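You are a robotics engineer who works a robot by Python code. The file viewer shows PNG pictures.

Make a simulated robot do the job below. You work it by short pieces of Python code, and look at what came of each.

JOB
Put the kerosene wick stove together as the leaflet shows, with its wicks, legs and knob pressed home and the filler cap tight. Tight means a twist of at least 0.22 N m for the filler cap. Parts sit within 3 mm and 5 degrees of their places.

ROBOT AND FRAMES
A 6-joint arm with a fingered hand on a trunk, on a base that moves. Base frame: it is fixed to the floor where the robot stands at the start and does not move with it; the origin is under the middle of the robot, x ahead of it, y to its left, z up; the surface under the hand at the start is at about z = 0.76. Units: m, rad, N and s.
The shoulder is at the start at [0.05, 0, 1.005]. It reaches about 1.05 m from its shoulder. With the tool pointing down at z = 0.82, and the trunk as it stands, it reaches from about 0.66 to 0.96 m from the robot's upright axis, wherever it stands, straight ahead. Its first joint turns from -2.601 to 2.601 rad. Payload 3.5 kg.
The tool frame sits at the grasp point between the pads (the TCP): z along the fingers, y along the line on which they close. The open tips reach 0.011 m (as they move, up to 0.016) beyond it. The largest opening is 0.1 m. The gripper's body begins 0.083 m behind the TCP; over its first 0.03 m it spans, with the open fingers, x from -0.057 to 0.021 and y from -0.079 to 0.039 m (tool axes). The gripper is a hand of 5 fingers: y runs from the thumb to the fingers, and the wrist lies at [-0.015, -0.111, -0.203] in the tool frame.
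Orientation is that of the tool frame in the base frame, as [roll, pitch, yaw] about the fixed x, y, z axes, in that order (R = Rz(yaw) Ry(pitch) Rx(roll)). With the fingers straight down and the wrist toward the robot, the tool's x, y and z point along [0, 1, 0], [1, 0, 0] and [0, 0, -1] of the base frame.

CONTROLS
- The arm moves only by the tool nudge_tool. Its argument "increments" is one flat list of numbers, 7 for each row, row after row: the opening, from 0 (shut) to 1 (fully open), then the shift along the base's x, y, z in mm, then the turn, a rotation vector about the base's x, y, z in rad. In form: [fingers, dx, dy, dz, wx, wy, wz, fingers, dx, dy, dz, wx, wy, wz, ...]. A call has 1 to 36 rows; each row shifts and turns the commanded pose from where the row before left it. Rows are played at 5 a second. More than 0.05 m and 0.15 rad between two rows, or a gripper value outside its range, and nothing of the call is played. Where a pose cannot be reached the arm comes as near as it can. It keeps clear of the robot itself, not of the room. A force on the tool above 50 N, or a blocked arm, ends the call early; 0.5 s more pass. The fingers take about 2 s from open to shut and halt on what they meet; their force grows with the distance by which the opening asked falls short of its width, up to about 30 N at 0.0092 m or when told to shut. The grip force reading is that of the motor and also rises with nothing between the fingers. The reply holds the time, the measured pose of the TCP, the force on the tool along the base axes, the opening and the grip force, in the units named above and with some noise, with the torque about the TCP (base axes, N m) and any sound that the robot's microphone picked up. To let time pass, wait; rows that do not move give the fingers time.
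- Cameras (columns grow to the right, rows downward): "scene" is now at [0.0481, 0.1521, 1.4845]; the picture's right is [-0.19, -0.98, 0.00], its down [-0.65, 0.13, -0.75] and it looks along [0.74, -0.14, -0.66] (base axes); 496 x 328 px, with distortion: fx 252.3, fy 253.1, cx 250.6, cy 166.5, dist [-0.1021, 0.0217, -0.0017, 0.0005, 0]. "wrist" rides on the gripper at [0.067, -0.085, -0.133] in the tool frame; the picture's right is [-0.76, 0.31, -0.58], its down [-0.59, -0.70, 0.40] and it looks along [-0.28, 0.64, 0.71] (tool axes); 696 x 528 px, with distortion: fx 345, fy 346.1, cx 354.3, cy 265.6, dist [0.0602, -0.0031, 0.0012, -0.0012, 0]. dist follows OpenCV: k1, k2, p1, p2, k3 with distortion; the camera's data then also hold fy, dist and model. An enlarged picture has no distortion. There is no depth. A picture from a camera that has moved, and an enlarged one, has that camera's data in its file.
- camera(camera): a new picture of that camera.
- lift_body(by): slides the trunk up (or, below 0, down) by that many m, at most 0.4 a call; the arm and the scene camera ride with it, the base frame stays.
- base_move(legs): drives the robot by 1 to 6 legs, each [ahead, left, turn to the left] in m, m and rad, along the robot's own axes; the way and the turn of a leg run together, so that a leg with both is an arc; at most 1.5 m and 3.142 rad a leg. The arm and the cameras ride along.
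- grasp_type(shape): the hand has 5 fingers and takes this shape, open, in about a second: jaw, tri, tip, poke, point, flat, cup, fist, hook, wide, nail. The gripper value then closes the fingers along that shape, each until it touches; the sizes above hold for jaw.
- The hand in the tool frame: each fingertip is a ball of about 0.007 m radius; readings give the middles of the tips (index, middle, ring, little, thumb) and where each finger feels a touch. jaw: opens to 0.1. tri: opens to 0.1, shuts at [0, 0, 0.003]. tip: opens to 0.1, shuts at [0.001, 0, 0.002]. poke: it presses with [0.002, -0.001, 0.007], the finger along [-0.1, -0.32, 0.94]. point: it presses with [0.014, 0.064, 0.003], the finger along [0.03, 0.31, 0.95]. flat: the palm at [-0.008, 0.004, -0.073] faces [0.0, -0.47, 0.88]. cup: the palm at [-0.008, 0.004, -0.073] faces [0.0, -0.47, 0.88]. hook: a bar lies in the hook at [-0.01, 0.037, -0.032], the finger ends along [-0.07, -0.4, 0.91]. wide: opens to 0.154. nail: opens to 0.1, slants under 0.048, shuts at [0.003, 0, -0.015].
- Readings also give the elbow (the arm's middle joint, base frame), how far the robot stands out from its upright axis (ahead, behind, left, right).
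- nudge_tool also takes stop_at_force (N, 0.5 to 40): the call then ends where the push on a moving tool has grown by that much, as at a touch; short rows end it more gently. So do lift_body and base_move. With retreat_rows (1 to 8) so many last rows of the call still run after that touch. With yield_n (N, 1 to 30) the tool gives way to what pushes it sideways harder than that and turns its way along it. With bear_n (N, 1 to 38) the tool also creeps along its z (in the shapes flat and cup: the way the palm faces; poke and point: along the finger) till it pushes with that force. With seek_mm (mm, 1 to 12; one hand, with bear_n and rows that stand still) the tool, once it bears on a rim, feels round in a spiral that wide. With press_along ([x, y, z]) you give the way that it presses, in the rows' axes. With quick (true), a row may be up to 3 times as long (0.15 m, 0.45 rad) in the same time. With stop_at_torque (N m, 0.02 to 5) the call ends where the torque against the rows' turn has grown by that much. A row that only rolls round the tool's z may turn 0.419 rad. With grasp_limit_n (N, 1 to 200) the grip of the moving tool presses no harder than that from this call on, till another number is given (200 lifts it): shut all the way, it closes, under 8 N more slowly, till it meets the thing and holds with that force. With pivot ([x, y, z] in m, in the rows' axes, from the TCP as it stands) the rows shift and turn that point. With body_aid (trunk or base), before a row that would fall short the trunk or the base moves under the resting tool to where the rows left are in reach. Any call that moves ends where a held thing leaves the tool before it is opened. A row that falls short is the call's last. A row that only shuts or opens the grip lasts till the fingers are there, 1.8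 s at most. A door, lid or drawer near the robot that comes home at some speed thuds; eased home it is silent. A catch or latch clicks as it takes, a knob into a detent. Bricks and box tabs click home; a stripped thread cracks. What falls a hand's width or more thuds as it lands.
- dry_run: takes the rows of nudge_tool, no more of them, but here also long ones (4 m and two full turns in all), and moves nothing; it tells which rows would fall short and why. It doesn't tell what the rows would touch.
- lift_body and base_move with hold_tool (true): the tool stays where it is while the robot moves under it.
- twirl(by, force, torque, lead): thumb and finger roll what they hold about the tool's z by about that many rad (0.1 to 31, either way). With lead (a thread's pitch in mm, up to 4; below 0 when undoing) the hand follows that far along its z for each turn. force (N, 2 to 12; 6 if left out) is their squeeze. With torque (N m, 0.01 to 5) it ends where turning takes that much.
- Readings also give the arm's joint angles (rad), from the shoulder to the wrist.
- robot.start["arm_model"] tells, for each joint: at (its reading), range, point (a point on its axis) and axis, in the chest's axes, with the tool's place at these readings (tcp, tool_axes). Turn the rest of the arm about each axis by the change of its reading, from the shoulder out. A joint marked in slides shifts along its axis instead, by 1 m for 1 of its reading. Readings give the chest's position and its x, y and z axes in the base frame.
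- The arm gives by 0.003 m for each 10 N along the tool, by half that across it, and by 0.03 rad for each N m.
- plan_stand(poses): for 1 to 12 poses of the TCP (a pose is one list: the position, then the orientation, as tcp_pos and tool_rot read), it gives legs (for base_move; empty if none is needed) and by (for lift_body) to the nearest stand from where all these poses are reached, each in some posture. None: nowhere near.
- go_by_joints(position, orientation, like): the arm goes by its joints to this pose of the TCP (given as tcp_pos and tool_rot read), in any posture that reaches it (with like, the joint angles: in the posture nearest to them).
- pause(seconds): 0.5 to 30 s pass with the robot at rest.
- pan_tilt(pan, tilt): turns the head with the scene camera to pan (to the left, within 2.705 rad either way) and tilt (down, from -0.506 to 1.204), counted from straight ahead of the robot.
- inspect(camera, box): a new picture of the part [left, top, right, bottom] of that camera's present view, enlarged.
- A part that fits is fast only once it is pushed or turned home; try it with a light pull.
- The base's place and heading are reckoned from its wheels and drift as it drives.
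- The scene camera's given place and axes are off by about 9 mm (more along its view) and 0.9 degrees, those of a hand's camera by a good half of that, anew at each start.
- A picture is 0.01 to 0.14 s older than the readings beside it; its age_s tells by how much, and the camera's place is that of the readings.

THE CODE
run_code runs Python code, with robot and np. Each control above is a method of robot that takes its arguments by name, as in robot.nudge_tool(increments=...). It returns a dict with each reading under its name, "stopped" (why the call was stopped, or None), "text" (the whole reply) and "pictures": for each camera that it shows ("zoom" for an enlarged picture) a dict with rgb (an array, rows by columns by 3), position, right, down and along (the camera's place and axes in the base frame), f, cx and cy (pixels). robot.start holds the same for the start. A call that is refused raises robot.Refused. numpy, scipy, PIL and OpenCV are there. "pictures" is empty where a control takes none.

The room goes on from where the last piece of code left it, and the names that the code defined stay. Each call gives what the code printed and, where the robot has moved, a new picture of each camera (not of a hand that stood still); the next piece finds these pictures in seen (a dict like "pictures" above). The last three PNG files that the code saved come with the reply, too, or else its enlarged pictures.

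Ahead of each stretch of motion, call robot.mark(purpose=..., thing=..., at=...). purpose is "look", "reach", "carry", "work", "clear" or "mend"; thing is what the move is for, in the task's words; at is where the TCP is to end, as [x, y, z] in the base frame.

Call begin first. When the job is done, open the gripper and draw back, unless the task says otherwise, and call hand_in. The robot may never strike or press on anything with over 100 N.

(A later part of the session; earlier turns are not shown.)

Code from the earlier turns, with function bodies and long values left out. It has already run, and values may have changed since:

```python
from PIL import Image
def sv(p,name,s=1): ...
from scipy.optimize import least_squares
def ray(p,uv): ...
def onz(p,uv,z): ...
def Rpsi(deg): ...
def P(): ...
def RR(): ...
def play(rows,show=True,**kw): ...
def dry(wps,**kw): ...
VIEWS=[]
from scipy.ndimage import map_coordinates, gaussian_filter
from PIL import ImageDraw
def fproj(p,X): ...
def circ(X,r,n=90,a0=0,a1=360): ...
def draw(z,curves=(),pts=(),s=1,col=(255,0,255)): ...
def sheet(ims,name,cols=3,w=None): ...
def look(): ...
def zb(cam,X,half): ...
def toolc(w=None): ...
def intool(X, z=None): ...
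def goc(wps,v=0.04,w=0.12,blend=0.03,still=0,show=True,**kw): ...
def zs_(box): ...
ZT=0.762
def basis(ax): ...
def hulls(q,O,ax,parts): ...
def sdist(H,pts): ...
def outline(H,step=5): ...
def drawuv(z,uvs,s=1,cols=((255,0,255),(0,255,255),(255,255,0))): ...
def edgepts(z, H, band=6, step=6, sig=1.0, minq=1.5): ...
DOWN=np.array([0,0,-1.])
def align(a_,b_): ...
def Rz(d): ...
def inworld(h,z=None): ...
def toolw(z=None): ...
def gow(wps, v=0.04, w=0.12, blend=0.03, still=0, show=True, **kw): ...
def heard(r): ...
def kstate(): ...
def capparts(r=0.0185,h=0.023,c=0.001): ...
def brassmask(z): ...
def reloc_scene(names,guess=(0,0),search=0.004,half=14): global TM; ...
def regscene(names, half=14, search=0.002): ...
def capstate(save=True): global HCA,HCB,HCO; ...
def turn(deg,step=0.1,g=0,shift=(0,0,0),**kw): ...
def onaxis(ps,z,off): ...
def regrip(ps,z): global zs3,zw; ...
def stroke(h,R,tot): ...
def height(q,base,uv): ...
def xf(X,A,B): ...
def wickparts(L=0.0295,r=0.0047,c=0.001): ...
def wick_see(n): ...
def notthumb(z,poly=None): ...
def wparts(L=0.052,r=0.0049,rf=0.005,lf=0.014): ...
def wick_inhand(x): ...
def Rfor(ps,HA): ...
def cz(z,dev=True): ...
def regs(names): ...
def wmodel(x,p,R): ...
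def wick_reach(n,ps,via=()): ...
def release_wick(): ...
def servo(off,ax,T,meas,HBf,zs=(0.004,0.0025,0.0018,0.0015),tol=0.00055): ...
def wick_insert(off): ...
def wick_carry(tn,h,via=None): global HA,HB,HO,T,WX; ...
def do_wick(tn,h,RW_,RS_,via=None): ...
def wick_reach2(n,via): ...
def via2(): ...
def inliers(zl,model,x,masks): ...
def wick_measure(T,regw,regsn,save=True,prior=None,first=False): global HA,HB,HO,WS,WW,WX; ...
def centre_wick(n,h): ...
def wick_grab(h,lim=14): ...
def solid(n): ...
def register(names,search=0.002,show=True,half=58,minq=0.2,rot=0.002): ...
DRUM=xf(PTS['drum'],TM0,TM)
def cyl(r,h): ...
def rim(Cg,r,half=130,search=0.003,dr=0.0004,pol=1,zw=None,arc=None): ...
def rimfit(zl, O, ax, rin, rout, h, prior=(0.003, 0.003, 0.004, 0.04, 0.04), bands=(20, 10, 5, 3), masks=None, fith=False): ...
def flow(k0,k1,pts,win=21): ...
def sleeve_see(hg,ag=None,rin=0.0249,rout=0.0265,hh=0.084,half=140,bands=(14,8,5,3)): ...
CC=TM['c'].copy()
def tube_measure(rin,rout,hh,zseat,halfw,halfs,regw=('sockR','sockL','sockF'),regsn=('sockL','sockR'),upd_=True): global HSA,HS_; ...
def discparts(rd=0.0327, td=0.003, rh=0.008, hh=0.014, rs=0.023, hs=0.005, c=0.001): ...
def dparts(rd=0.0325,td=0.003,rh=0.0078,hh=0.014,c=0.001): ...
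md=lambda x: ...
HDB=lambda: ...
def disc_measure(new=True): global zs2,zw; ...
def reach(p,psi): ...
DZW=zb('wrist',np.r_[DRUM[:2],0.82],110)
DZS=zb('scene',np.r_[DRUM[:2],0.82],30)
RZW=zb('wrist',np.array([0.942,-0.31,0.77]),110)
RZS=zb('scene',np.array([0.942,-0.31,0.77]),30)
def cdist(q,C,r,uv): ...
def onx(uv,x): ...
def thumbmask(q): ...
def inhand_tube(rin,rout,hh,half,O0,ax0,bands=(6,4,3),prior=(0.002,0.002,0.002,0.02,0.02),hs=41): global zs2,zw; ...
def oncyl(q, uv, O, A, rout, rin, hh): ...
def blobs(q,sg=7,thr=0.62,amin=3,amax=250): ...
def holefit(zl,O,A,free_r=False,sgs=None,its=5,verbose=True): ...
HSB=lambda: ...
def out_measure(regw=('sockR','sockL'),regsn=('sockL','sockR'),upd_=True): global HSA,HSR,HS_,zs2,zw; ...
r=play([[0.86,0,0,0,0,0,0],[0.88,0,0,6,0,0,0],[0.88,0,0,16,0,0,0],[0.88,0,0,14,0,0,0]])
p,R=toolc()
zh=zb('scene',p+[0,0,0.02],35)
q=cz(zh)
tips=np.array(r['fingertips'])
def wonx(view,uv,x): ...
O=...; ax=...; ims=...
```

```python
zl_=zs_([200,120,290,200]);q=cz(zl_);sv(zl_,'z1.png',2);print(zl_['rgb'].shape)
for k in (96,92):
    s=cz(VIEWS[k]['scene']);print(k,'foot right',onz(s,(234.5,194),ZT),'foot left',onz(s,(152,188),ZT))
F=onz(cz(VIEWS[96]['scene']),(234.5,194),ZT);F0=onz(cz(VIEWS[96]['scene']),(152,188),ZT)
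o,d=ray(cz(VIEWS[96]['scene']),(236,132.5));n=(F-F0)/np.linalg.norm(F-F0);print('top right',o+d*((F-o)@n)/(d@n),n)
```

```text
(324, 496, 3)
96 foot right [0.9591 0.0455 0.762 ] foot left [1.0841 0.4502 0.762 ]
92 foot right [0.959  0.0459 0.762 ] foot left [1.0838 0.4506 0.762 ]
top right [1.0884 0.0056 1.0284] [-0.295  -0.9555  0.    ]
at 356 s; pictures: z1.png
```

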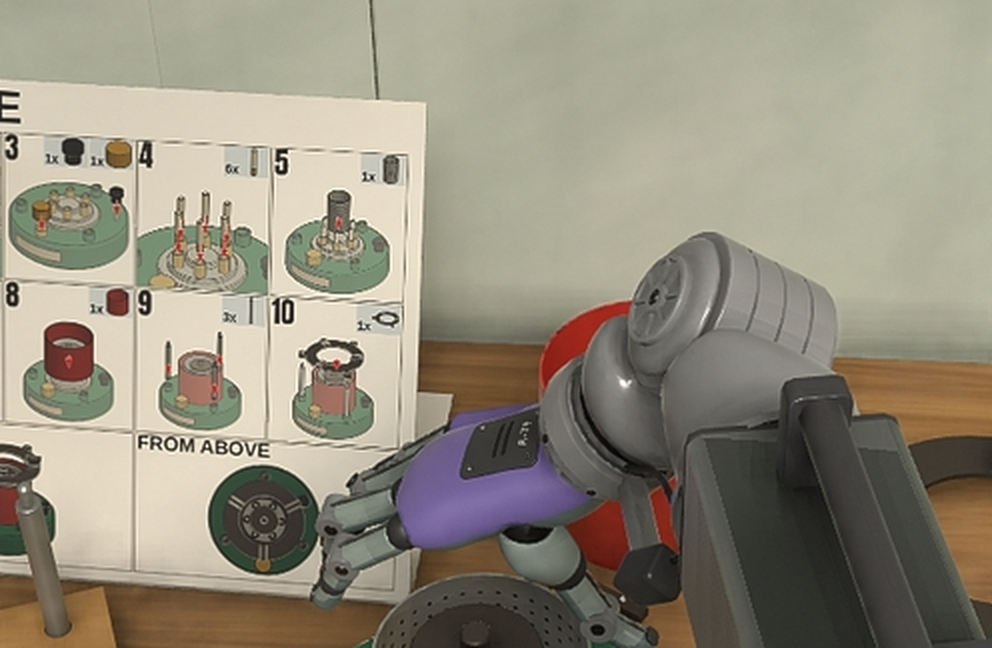

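```python
DT=np.array([1.0118,-0.112,0.8692]);PS=15;RW=Rpsi(PS)
T=DT-RW@np.array([-0.011,-0.001,-0.011]);print(T)
wps=[((0.78,0.025,0.968),60,0.84),((0.90,-0.065,0.955),34,0.62),(T+[-0.012,0.004,0.05],RW,0.52),(T+[0,0,0.03],RW,0.52)]
dry(wps)
robot.mark(purpose='reach',thing='drum',at=[float(x) for x in T])
r=goc(wps,v=0.038,w=0.12,blend=0.035);print(r['fingertips'])
V=look();regs(['sockL','sockR'])
zw=zb('wrist',DT-[0,0,0.03],260);zs2=zb('scene',DT-[0,0,0.03],35)
O,ax,ims=rimfit([zw],DT,DOWN,0.066,0.0675,0.107,prior=(0.004,0.004,0.004,0.005,0.005),bands=(20,12,8,5,3));print(O,ax,intool(O,zw)*1e3)
sheet([ims[0],Image.fromarray(zs2['rgb']).resize((800,523))],'z1.png')
```

```text
[ 1.0099 -0.1011  0.8582]
every row is in reach
fingertips at the last pose, as now bent (base frame): [[1.079, -0.074, 0.899], [1.085, -0.09, 0.895], [1.09, -0.106, 0.899], [1.089, -0.124, 0.921], [0.937, -0.119, 0.894]]
t 358.4 p [ 1.0112 -0.1029  0.886 ] tilt/psi [-0.06 -0.21 15.31] F [0.1, 0.4, 0.5] T [0.01, 0.0, -0.01] gap 0.0809 gf 0.2 STOP: None
   cam-based [ 1.0101 -0.1022  0.8861] [-0.14 -0.12 15.38] err mm [ 0.2 -1.  -2.1]
[[0.0057, 0.0471, 0.0023], [-0.0114, 0.0487, 0.0038], [-0.027, 0.0466, 0.0007], [-0.0432, 0.0481, -0.0179], [0.0001, -0.0446, 0.0031]]
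view 105 cam in tool [  66.6  -85.8 -133.2]
scene reg [ 0.08 -0.04 -0.  ] spread [0.08 0.25 0.  ] 2
n [(124, 24)] inl 107 h 0.107
[ 1.0166 -0.1119  0.8665] [-0.0267  0.0077 -0.9996] [-11.1075   3.6446  19.7014]
at 358 s; pictures: scene, wrist, z1.png
```

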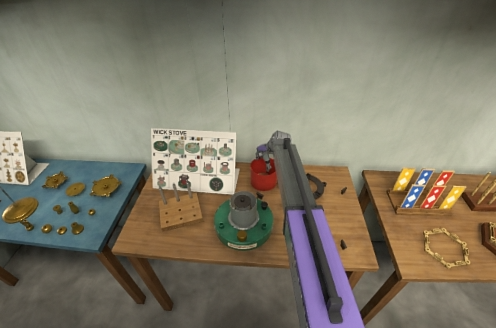

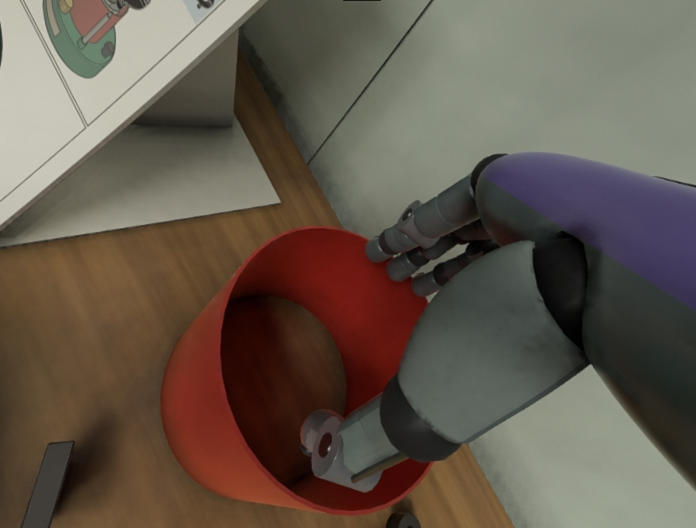

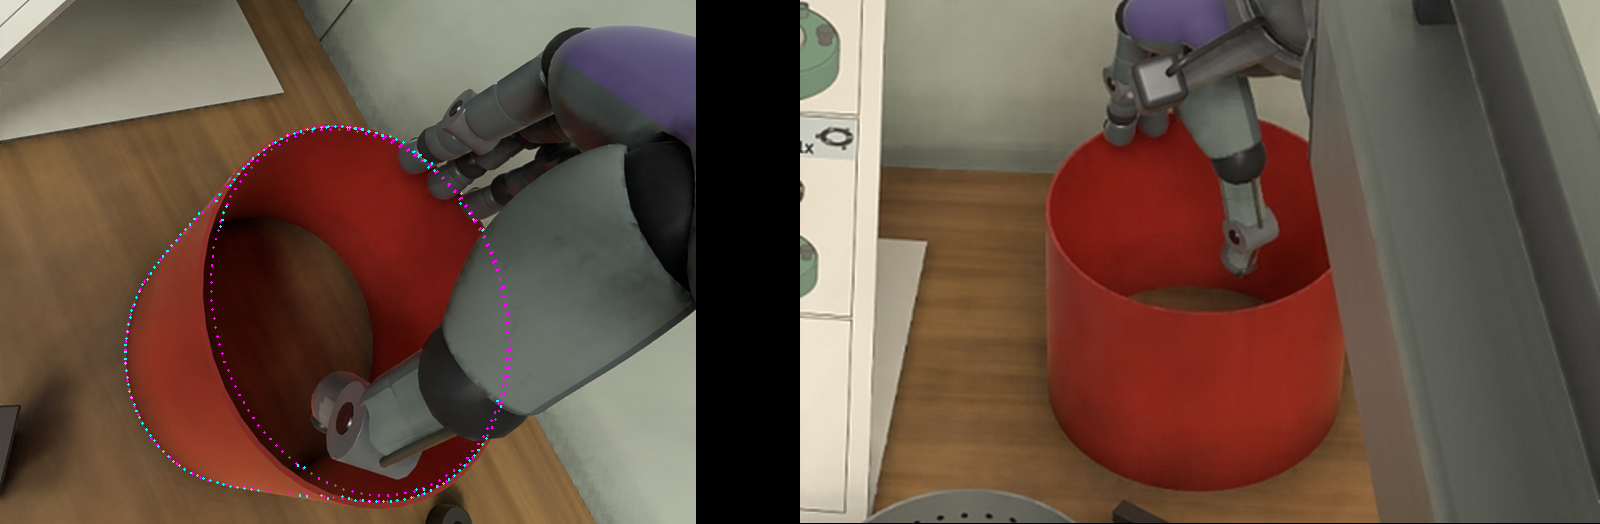

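```python
DR=dict(ro=0.0675,ri=0.0658,H=0.107)
def redness(q):
    im=gaussian_filter(q['rgb'].astype(float),(1,1,0))+6;return np.log(im[...,0]/im[...,1])
def drumfit(zl,O,ax,prior=(0.003,0.003,0.003,0.02,0.02),bands=(8,5,3),free=False,verbose=True):
    a_,b_=basis(ax);x=np.zeros(8);x[:3]=O;x0=x.copy();pr=np.r_[prior,[0.002 if free else 1e-6]*2,0.0005 if free else 1e-6];qs=[cz(z) for z in zl];RD=[redness(q) for q in qs]
    def geo(x):
        d=ax+x[3]*a_+x[4]*b_;return x[:3],d/np.linalg.norm(d),DR['H']+x[5],DR['ro']+x[6],DR['ri']+x[6]+x[7]
    def HH(q,x):
        O_,d,hh,ro,ri=geo(x);return hulls(q,O_,d,cyl(ro,hh)),hulls(q,O_,d,[[(0,ri),(1e-5,ri)]]),hulls(q,O_,d,[[(hh,ri),(hh+1e-5,ri)]])
    def nrm(H,e):
        n=np.c_[sdist(H,e+[.5,0])-sdist(H,e-[.5,0]),sdist(H,e+[0,.5])-sdist(H,e-[0,.5])];return n/(np.linalg.norm(n,axis=1)[:,None]+1e-9)
    for b in bands:
        E=[]
        for q,rd in zip(qs,RD):
            Hs,Hr,Hb=HH(q,x);at=lambda e:map_coordinates(rd,[e[:,1],e[:,0]],order=1,mode='nearest')
            e1=edgepts(q,Hs,band=b,step=6)
            if len(e1): n=nrm(Hs,e1);e1=e1[(at(e1-3*n)>0.6)&(at(e1-3*n)-at(e1+3*n)>0.25)]
            e2=edgepts(q,Hr,band=min(b,5),step=6)
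            if len(e2): n=nrm(Hr,e2);e2=e2[(sdist(Hs,e2)<-12)&(at(e2+3*n)>0.6)]
            e3=edgepts(q,Hb,band=b,step=6,minq=0.8)
            if len(e3): n=nrm(Hb,e3);e3=e3[(sdist(Hr,e3)<-6)&(at(e3+3*n)>0.8)&(at(e3+3*n)-at(e3-3*n)>0.2)]
            E.append((e1,e2,e3))
        def f(x):
            res=[]
            for q,es in zip(qs,E):
                for H,e in zip(HH(q,x),es):
                    if len(e): res+=list(sdist(H,e))
            return np.r_[res,(x-x0)/pr*2]
        m=least_squares(f,x,loss='cauchy',f_scale=max(0.7,b/4),x_scale=pr);x=m.x
    ims=[drawuv(q,[np.vstack([outline(H,9) for H in HH(q,x)]),np.vstack([k.reshape(-1,2) for k in e])],s=1.37 if z['cam']=='wrist' else 1.92) for q,e,z in zip(qs,E,zl)]
    O_,d,hh,ro,ri=geo(x)
    if verbose: print('n',[[len(k) for k in e] for e in E],'inl',int((np.abs(m.fun)<1).sum()),'h,ro,ri',round(hh,4),round(ro,4),round(ri,4))
    return O_,d,ims
O,ax,ims=drumfit([zw],DT,DOWN);print(O,ax,intool(O,zw)*1e3)
O,ax,ims=drumfit([zw,zs2,DZS,DZW],O,ax,free=True);print(O,ax,intool(O,zw)*1e3)
sheet(ims[:2],'z1.png')
```

```text
n [[132, 51, 46]] inl 205 h,ro,ri 0.107 0.0675 0.0658
[ 1.0138 -0.111   0.8688] [-0.0014 -0.0024 -1.    ] [-9.4458  1.2625 17.3618]
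n [[137, 54, 45], [67, 25, 13], [103, 34, 15], [150, 53, 0]] inl 489 h,ro,ri 0.1075 0.0681 0.0664
[ 1.0147 -0.1112  0.868 ] [-0.0036 -0.0035 -1.    ] [-9.9402  2.01   18.2043]
at 358 s; pictures: z1.png
```

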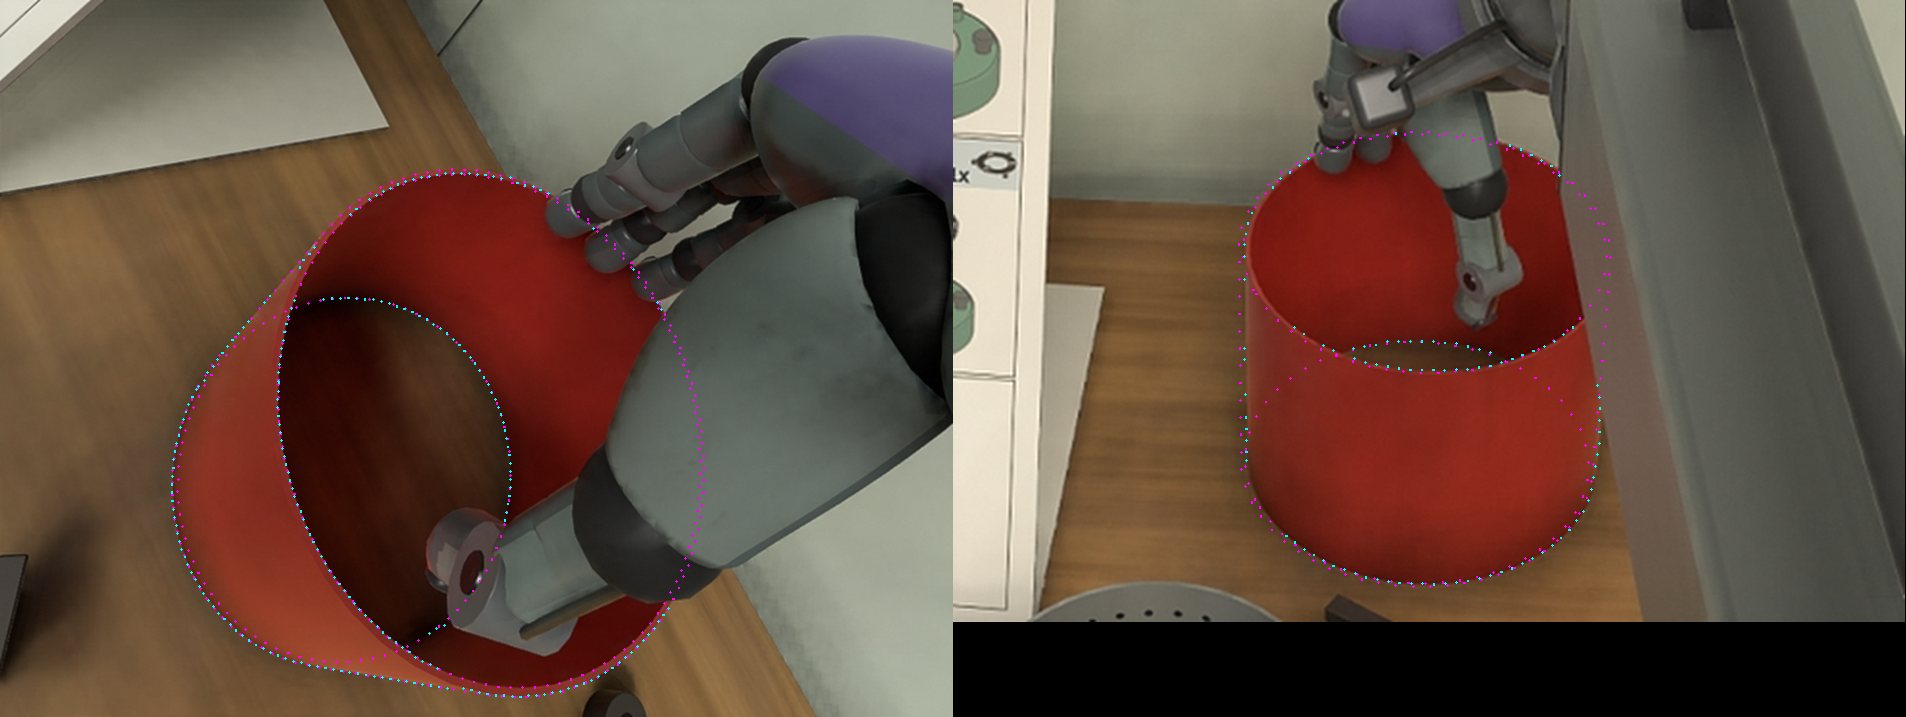

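```python
DR.update(ro=0.0678,ri=0.0661,H=0.1073)
p,R=toolc();d=R@np.array([0.0013,0.0026,0.0282])
r=play([[0.53,*(d*1e3*0.3),0,0,0],[0.55,*(d*1e3*0.4),0,0,0],[0.57,*(d*1e3*0.22),0,0,0],[0.6,*(d*1e3*0.08),0,0,0],[0.64,0,0,0,0,0,0],[0.685,0,0,0,0,0,0],[0.685,0,0,0,0,0,0]]);print(r['fingertips'],r['touch'])
def drum_inhand(O0,ax0,hs=35):
    global zw,zs2
    zw=zb('wrist',O0+ax0*0.03,290);zs2=zb('scene',O0+ax0*0.04,hs)
    O,ax,ims=drumfit([zw],O0,ax0,bands=(8,5,3));p,R=toolw();print('in hand',intool(O,zw)*1e3,R.T@ax,'world',O,ax)
    q=cz(zs2);sheet([ims[0],drawuv(q,[outline(hulls(q,O,ax,cyl(DR['ro'],DR['H'])),7)],s=1.92)],'z1.png');return intool(O,zw),R.T@ax
V=look();HS_,HSA=drum_inhand(np.array([1.014,-0.111,0.8685]),DOWN)
```

```text
t 360.8 p [ 1.0123 -0.1007  0.8579] tilt/psi [-0.06  0.03 15.42] F [-0.5, -0.3, -0.1] T [-0.04, 0.19, 0.01] gap 0.1097 gf 6.5 STOP: None
[[0.0056, 0.0559, -0.002], [-0.0115, 0.059, 0.0024], [-0.0268, 0.0582, 0.0002], [-0.0426, 0.0564, -0.0219], [-0.0002, -0.0562, 0.0018]] [[0.0103, 0.0626, -0.0048], [-0.012, 0.0673, -0.0097], [-0.0308, 0.0653, 0.003], None, [0.0016, -0.0658, -0.0098]]
view 106 cam in tool [  66.4  -83.1 -132.6]
n [[125, 37, 36]] inl 166 h,ro,ri 0.1073 0.0678 0.0661
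in hand [-12.6633  -1.274   -9.393 ] [0.0049 0.0109 0.9999] world [ 1.0163 -0.1119  0.8671] [ 0.0108  0.006  -0.9999]
at 361 s; pictures: scene, wrist, z1.png
```

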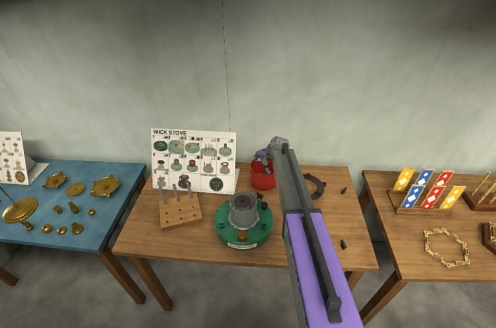

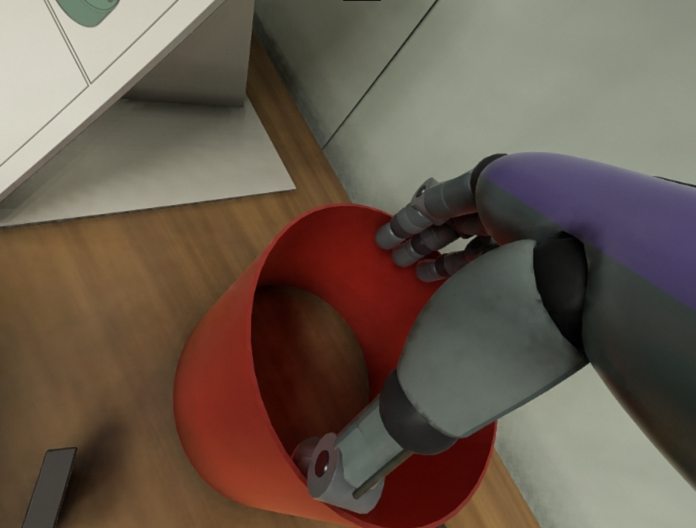

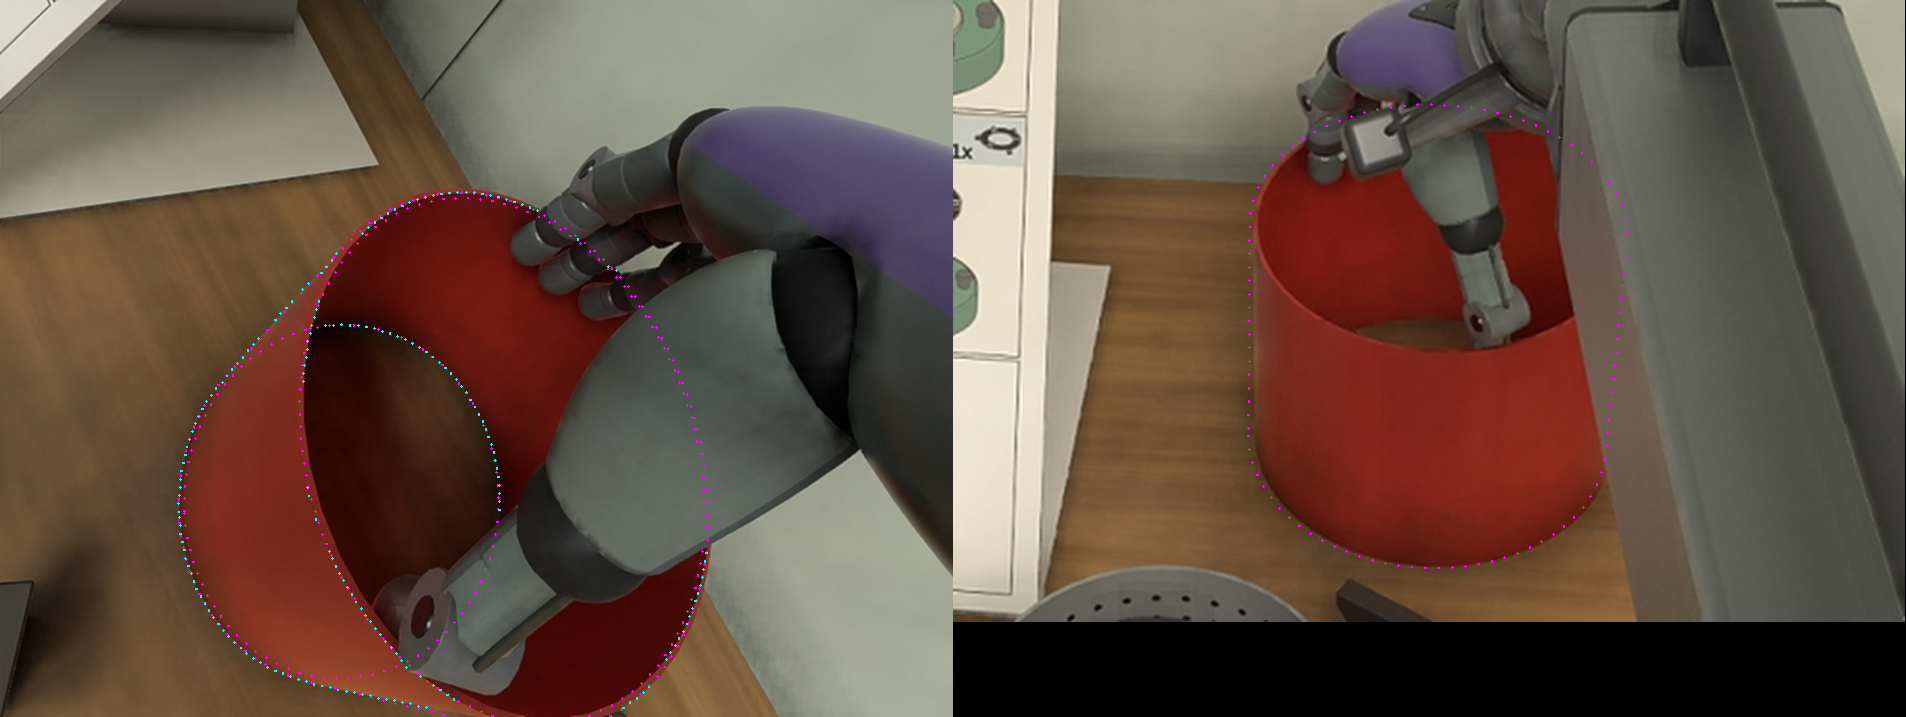

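```python
robot.mark(purpose='carry',thing='drum',at=[float(CC[0]),float(CC[1]),0.935])
G=0.712
r=play([[G,0,0,0,0,0,0],[G,0,0,3,0,0,0],[G,0,0,5,0,0,0]]);print(r['fingertips'],r['touch'])
V=look();p,R=toolw();HS_,HSA=drum_inhand(p+R@HS_,R@HSA)
```

```text
t 362.7 p [ 1.0131 -0.0989  0.8672] tilt/psi [-0.23 -0.21 15.48] F [-0.7, 0.6, 1.5] T [-0.02, -0.1, 0.05] gap 0.1107 gf 0.0 STOP: None
[[0.0066, 0.0578, -0.0019], [-0.0111, 0.061, 0.0012], [-0.0273, 0.0599, -0.001], [-0.042, 0.0583, -0.0232], [-0.0002, -0.0562, 0.0018]] [[0.0094, 0.0642, -0.0006], [-0.0155, 0.0685, 0.0], [-0.0302, 0.0667, 0.0025], None, [0.0019, -0.0641, 0.0]]
view 107 cam in tool [  65.6  -83.9 -133.5]
n [[122, 46, 38]] inl 184 h,ro,ri 0.1073 0.0678 0.0661
in hand [-11.9636   1.7957  -1.0182] [ 0.0016 -0.0057  1.    ] world [ 1.0186 -0.1097  0.8685] [-0.003  -0.0014 -1.    ]
at 363 s; pictures: scene, wrist, z1.png
```

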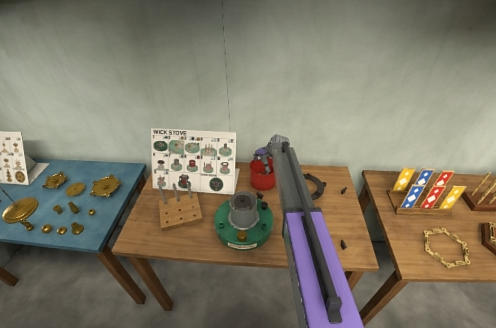

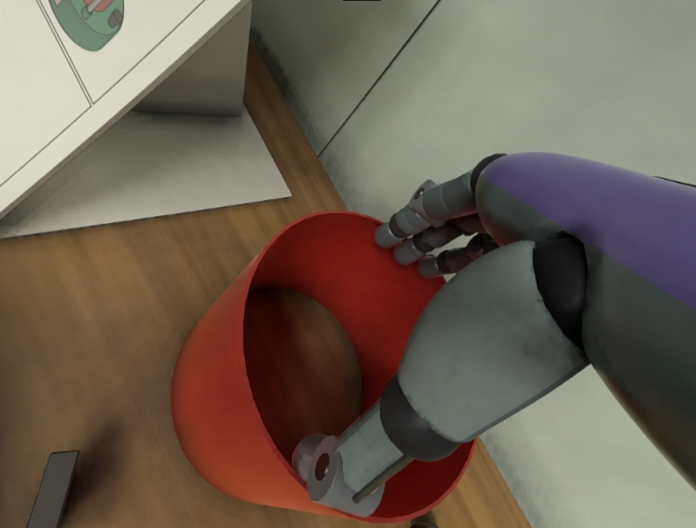

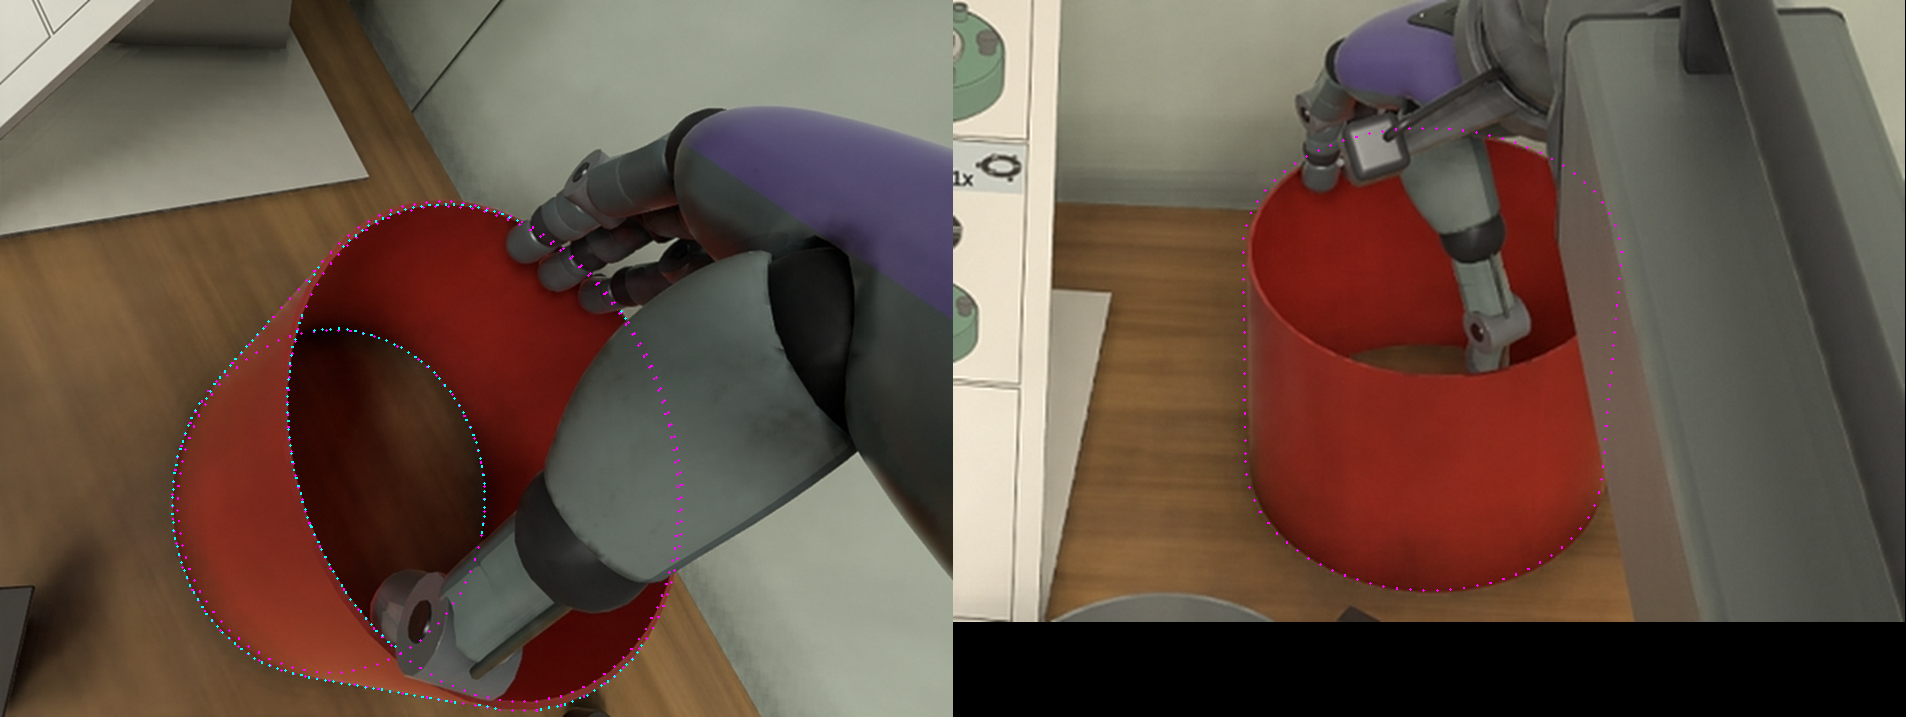

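```python
p,R=toolc();d=R@np.array([-0.001,0.002,0.0115])
robot.mark(purpose='mend',thing='drum',at=[float(x) for x in p+d])
G=0.9
r=play([[0.62,0,0,0,0,0,0],[0.62,*(d*600),0,0,0],[0.62,*(d*400),0,0,0],[0.72,0,0,0,0,0,0],[G,0,0,0,0,0,0],[G,0,0,0,0,0,0]]);print(r['fingertips'],r['touch'])
V=look();HS_,HSA=drum_inhand(np.array([1.0186,-0.1097,0.8685]),DOWN)
```

```text
t 365.7 p [ 1.0157 -0.0999  0.8548] tilt/psi [-0.23 -0.09 15.48] F [-0.3, -0.5, -0.4] T [0.07, 0.03, -0.02] gap 0.1372 gf 3.3 STOP: None
[[0.0048, 0.067, -0.0098], [-0.0113, 0.0699, -0.0081], [-0.0258, 0.0697, -0.0087], [-0.0453, 0.07, -0.0352], [-0.001, -0.0462, 0.0051]] [[0.0083, 0.0726, -0.0122], [-0.0151, 0.0771, -0.0109], [-0.0296, 0.0761, -0.0059], None, [0.0024, -0.0552, 0.0083]]
view 108 cam in tool [  66.5  -84.5 -133.2]
n [[130, 2, 11]] inl 111 h,ro,ri 0.1073 0.0678 0.0661
in hand [-14.817   13.0189 -15.0206] [0.0391 0.0072 0.9992] world [ 1.0322 -0.1094  0.8699] [-0.0014  0.0397 -0.9992]
at 366 s; pictures: scene, wrist, z1.png
```

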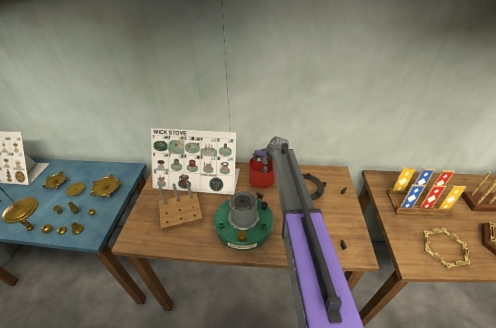

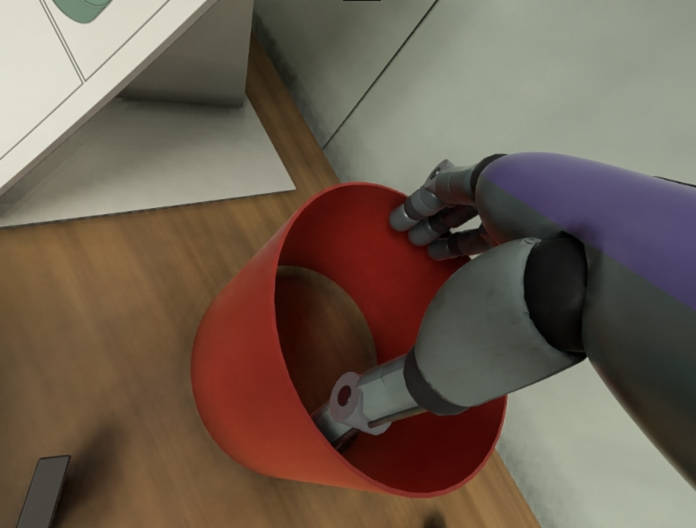

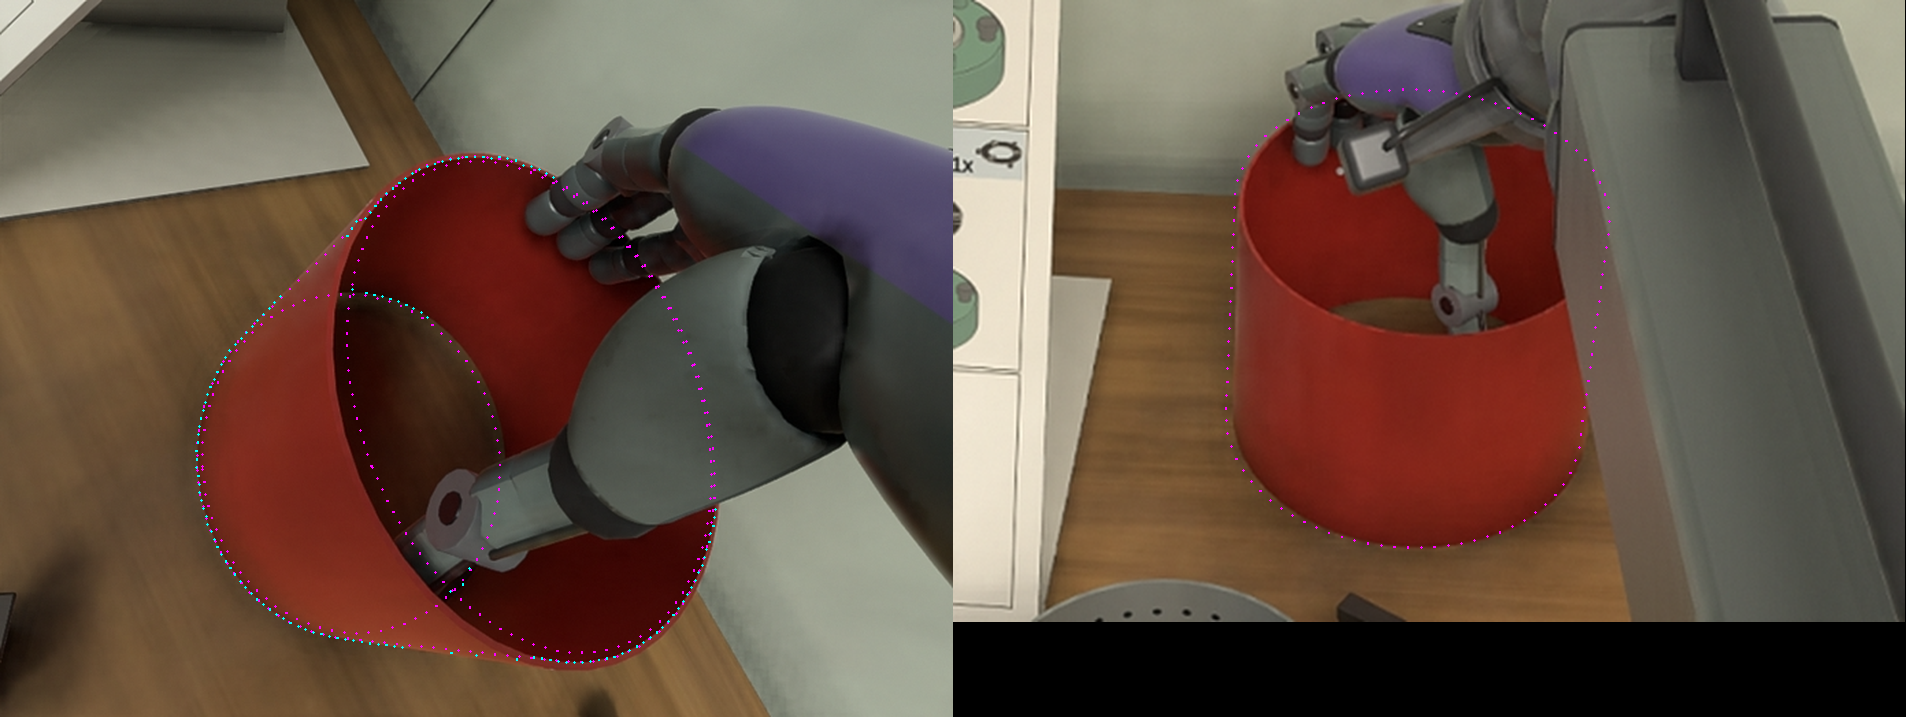

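```python
HS_,HSA=drum_inhand(np.array([1.030,-0.1075,0.8685]),DOWN)
robot.mark(purpose='carry',thing='drum',at=[float(CC[0]),float(CC[1]),0.935])
r=play([[G,0,0,2.5,0,0,0],[G,0,0,3.5,0,0,0]]);print(r['fingertips'],r['touch'])
V=look();p,R=toolw();HS_,HSA=drum_inhand(p+R@HS_,R@HSA)
```

```text
n [[132, 58, 35]] inl 197 h,ro,ri 0.1073 0.0678 0.0661
in hand [-12.9355  10.6355 -16.3749] [0.0194 0.03   0.9994] world [ 1.0294 -0.1082  0.8712] [ 0.0258  0.0267 -0.9993]
t 366.5 p [ 1.0161 -0.0993  0.8581] tilt/psi [-0.23 -0.09 15.48] F [-0.4, 0.1, -2.3] T [-0.01, 0.03, 0.01] gap 0.1362 gf 0.4 STOP: None
[[0.005, 0.0663, -0.0088], [-0.011, 0.0708, -0.0069], [-0.0259, 0.0697, -0.0086], [-0.0453, 0.07, -0.0352], [-0.0013, -0.0474, 0.0054]] [[0.0089, 0.0733, -0.0121], [-0.0153, 0.0767, -0.0101], [-0.0295, 0.0761, -0.0074], None, [0.0021, -0.055, 0.0093]]
view 109 cam in tool [  65.6  -85.2 -135.2]
n [[126, 58, 35]] inl 211 h,ro,ri 0.1073 0.0678 0.0661
in hand [-12.8513   9.9025 -16.4081] [0.0227 0.0221 0.9995] world [ 1.0286 -0.1089  0.8766] [ 0.0173  0.0268 -0.9995]
at 367 s; pictures: scene, wrist, z1.png
```

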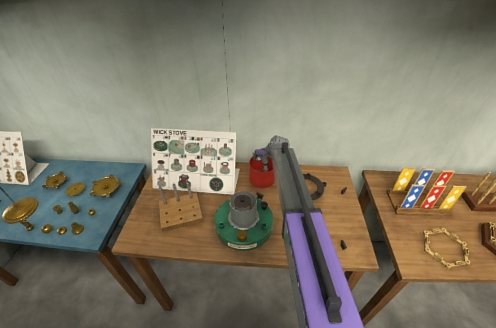

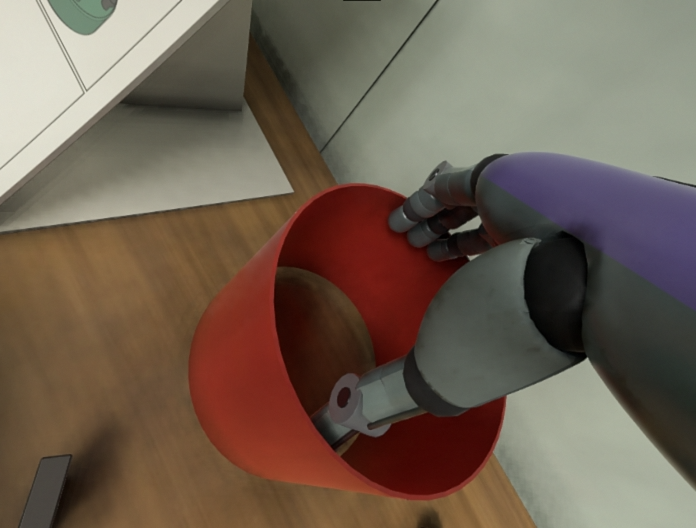

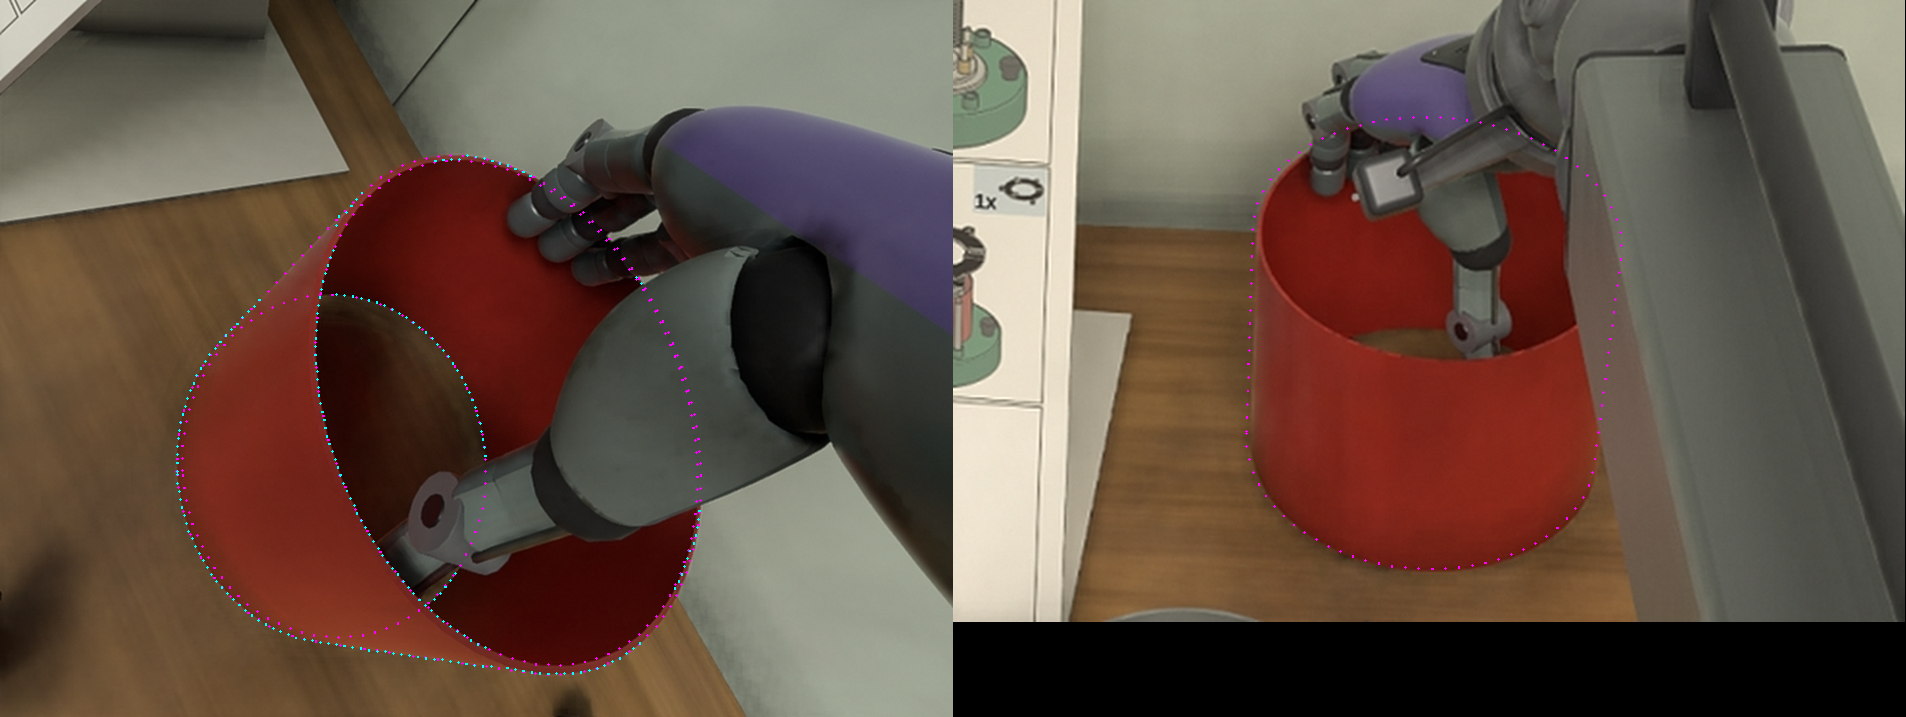

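```python
p,R=toolw();RW=align(R@HSA,DOWN)@Rz(np.radians(3))@R
HSB=lambda:HS_+HSA*DR['H']
RW=align(Rpsi(17)@HSA,DOWN)@Rpsi(17)
T=np.array([1.022,-0.105,0.802])-RW@HSB()
r=gow([(T,RW,G)],v=0.016,w=0.05);print(r['fingertips'],r['touch'])
V=look();p,R=toolw();HS_,HSA=drum_inhand(p+R@HS_,R@HSA)
```

```text
t 367.8 p [ 1.0091 -0.0945  0.8949] tilt/psi [-1.26  0.78 16.72] F [-0.4, -0.1, -2.1] T [0.02, 0.03, 0.0] gap 0.1362 gf 0.2 STOP: None
[[0.005, 0.0663, -0.0088], [-0.0106, 0.0687, -0.0069], [-0.0247, 0.0692, -0.0082], [-0.0453, 0.07, -0.0352], [-0.0013, -0.0474, 0.0054]] [[0.0094, 0.0718, -0.0118], [-0.0153, 0.0763, -0.0088], [-0.029, 0.0748, -0.0072], None, [0.0016, -0.0559, 0.0079]]
view 110 cam in tool [  65.2  -84.4 -133.9]
n [[135, 58, 35]] inl 232 h,ro,ri 0.1073 0.0678 0.0661
in hand [-12.8359   9.5707 -16.6594] [0.0204 0.0163 0.9997] world [ 1.023  -0.1037  0.9129] [ 0.0057 -0.0008 -1.    ]
at 368 s; pictures: scene, wrist, z1.png
```

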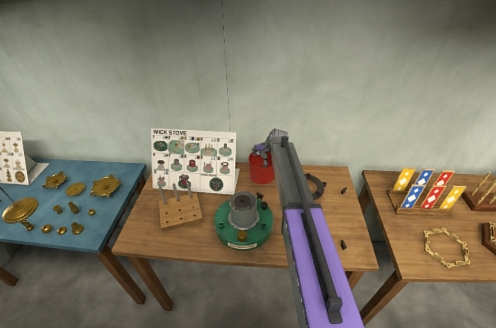

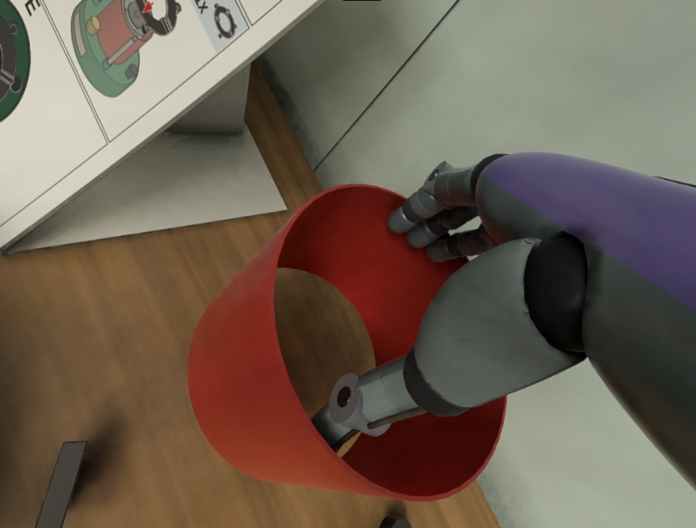

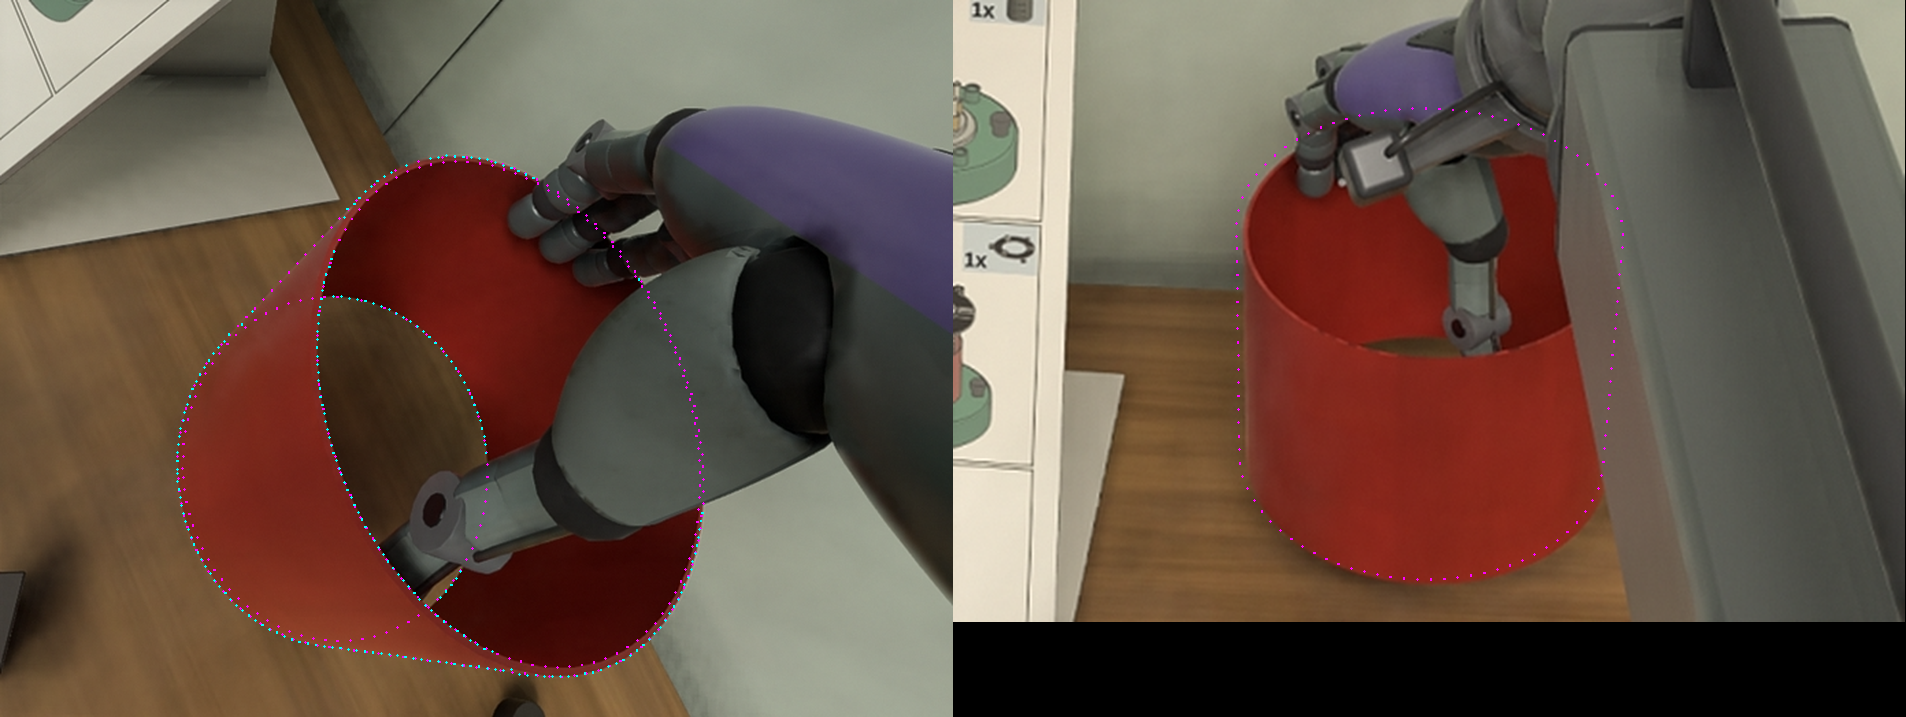

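```python
A2=HSA+[0,-0.016,0];A2/=np.linalg.norm(A2)
def dpose(xy,zb_,psi,a=A2):
    Rw=align(Rpsi(psi)@a,DOWN)@Rpsi(psi);return (np.r_[xy,zb_]-Rw@(HS_+a*DR['H']),Rw,G)
wps=[dpose((0.975,-0.085),0.905,28),dpose((0.885,-0.03),0.951,43),dpose(CC[:2]+[0.004,-0.003],0.951,60),dpose(CC[:2],0.862,62)]
dry(wps)
r=goc(wps,v=0.034,w=0.1,blend=0.02);print(r['fingertips'],r['touch'])
def drum_measure(regw=('sockR','sockL'),regsn=('sockL','sockR'),upd_=True,bands=(8,5,3)):
    global HS_,HSA,zw,zs2
    V=look();rims=register(list(regw),search=0.004,minq=0.2,rot=0.003);regs(list(regsn))
    p,R=toolw();c=p+R@HS_-[0,0,0.05];zw=zb('wrist',c,290);zs2=zb('scene',c,41);S=np.r_[CC[:2],0.8205]
    O,ax,ims=drumfit([zw],p+R@HS_,R@HSA,bands=bands);print('in hand',intool(O,zw)*1e3,R.T@ax,'bottom',(O+ax*DR['H']-S)*1e3,ax)
    if upd_: HS_=intool(O,zw);HSA=R.T@ax
    O3,ax3,ims=drumfit([zw,zs2],O,ax,bands=(5,3));off=O3+ax3*DR['H']-S;print('both: bottom',off*1e3,ax3)
    for im,z,s in zip(ims,(zw,zs2),(1.37,1.92)):
        d=ImageDraw.Draw(im)
        for u,v in (fproj(cz(z),circ(np.r_[CC[:2],0.8285],0.0645))+0.5)*s-0.5: d.ellipse([u-1,v-1,u+1,v+1],fill='yellow')
    sheet(ims,'z1.png');return off,ax3
off,ax=drum_measure(bands=(12,8,5,3))
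```

```text
every row is in reach
fingertips at the last pose, as now bent (base frame): [[0.778, 0.093, 0.96], [0.794, 0.088, 0.958], [0.807, 0.081, 0.959], [0.824, 0.074, 0.987], [0.731, -0.01, 0.946]]
t 371.1 p [0.7514 0.0318 0.9505] tilt/psi [-1.32  0.61 61.88] F [-0.2, -0.2, -2.3] T [0.02, 0.01, -0.03] gap 0.1361 gf 0.7 STOP: None
   cam-based [0.7519 0.0316 0.9492] [-1.35  0.78 61.9 ] err mm [-0.5 -2.3 -3.1]
[[0.005, 0.0663, -0.0088], [-0.0106, 0.0687, -0.0069], [-0.0247, 0.0692, -0.0082], [-0.0453, 0.07, -0.0352], [-0.0013, -0.0474, 0.0054]] [[0.0095, 0.0713, -0.0117], [-0.0148, 0.0758, -0.0088], [-0.0296, 0.0744, -0.0061], None, [0.0025, -0.0565, 0.0086]]
view 111 cam in tool [  65.   -84.6 -131.9]
reg 111 [ 0.1 -1.3 -1.   2.3 -3.2 -1.1] ['sockR', 'sockL'] [ 0.  0. -0. -0.]
scene reg [ 0.11 -0.   -0.  ] spread [0.1  0.21 0.  ] 2
n [[106, 58, 0]] inl 155 h,ro,ri 0.1073 0.0678 0.0661
in hand [-12.841    9.5653 -16.674 ] [0.022  0.0142 0.9997] bottom [ 0.5605 -3.0715 37.7714] [ 0.0048  0.0021 -1.    ]
n [[99, 57, 0], [58, 31, 0]] inl 192 h,ro,ri 0.1073 0.0678 0.0661
both: bottom [ 0.5135 -2.8598 38.0143] [ 0.0051  0.0038 -1.    ]
at 371 s; pictures: scene, wrist, z1.png
```

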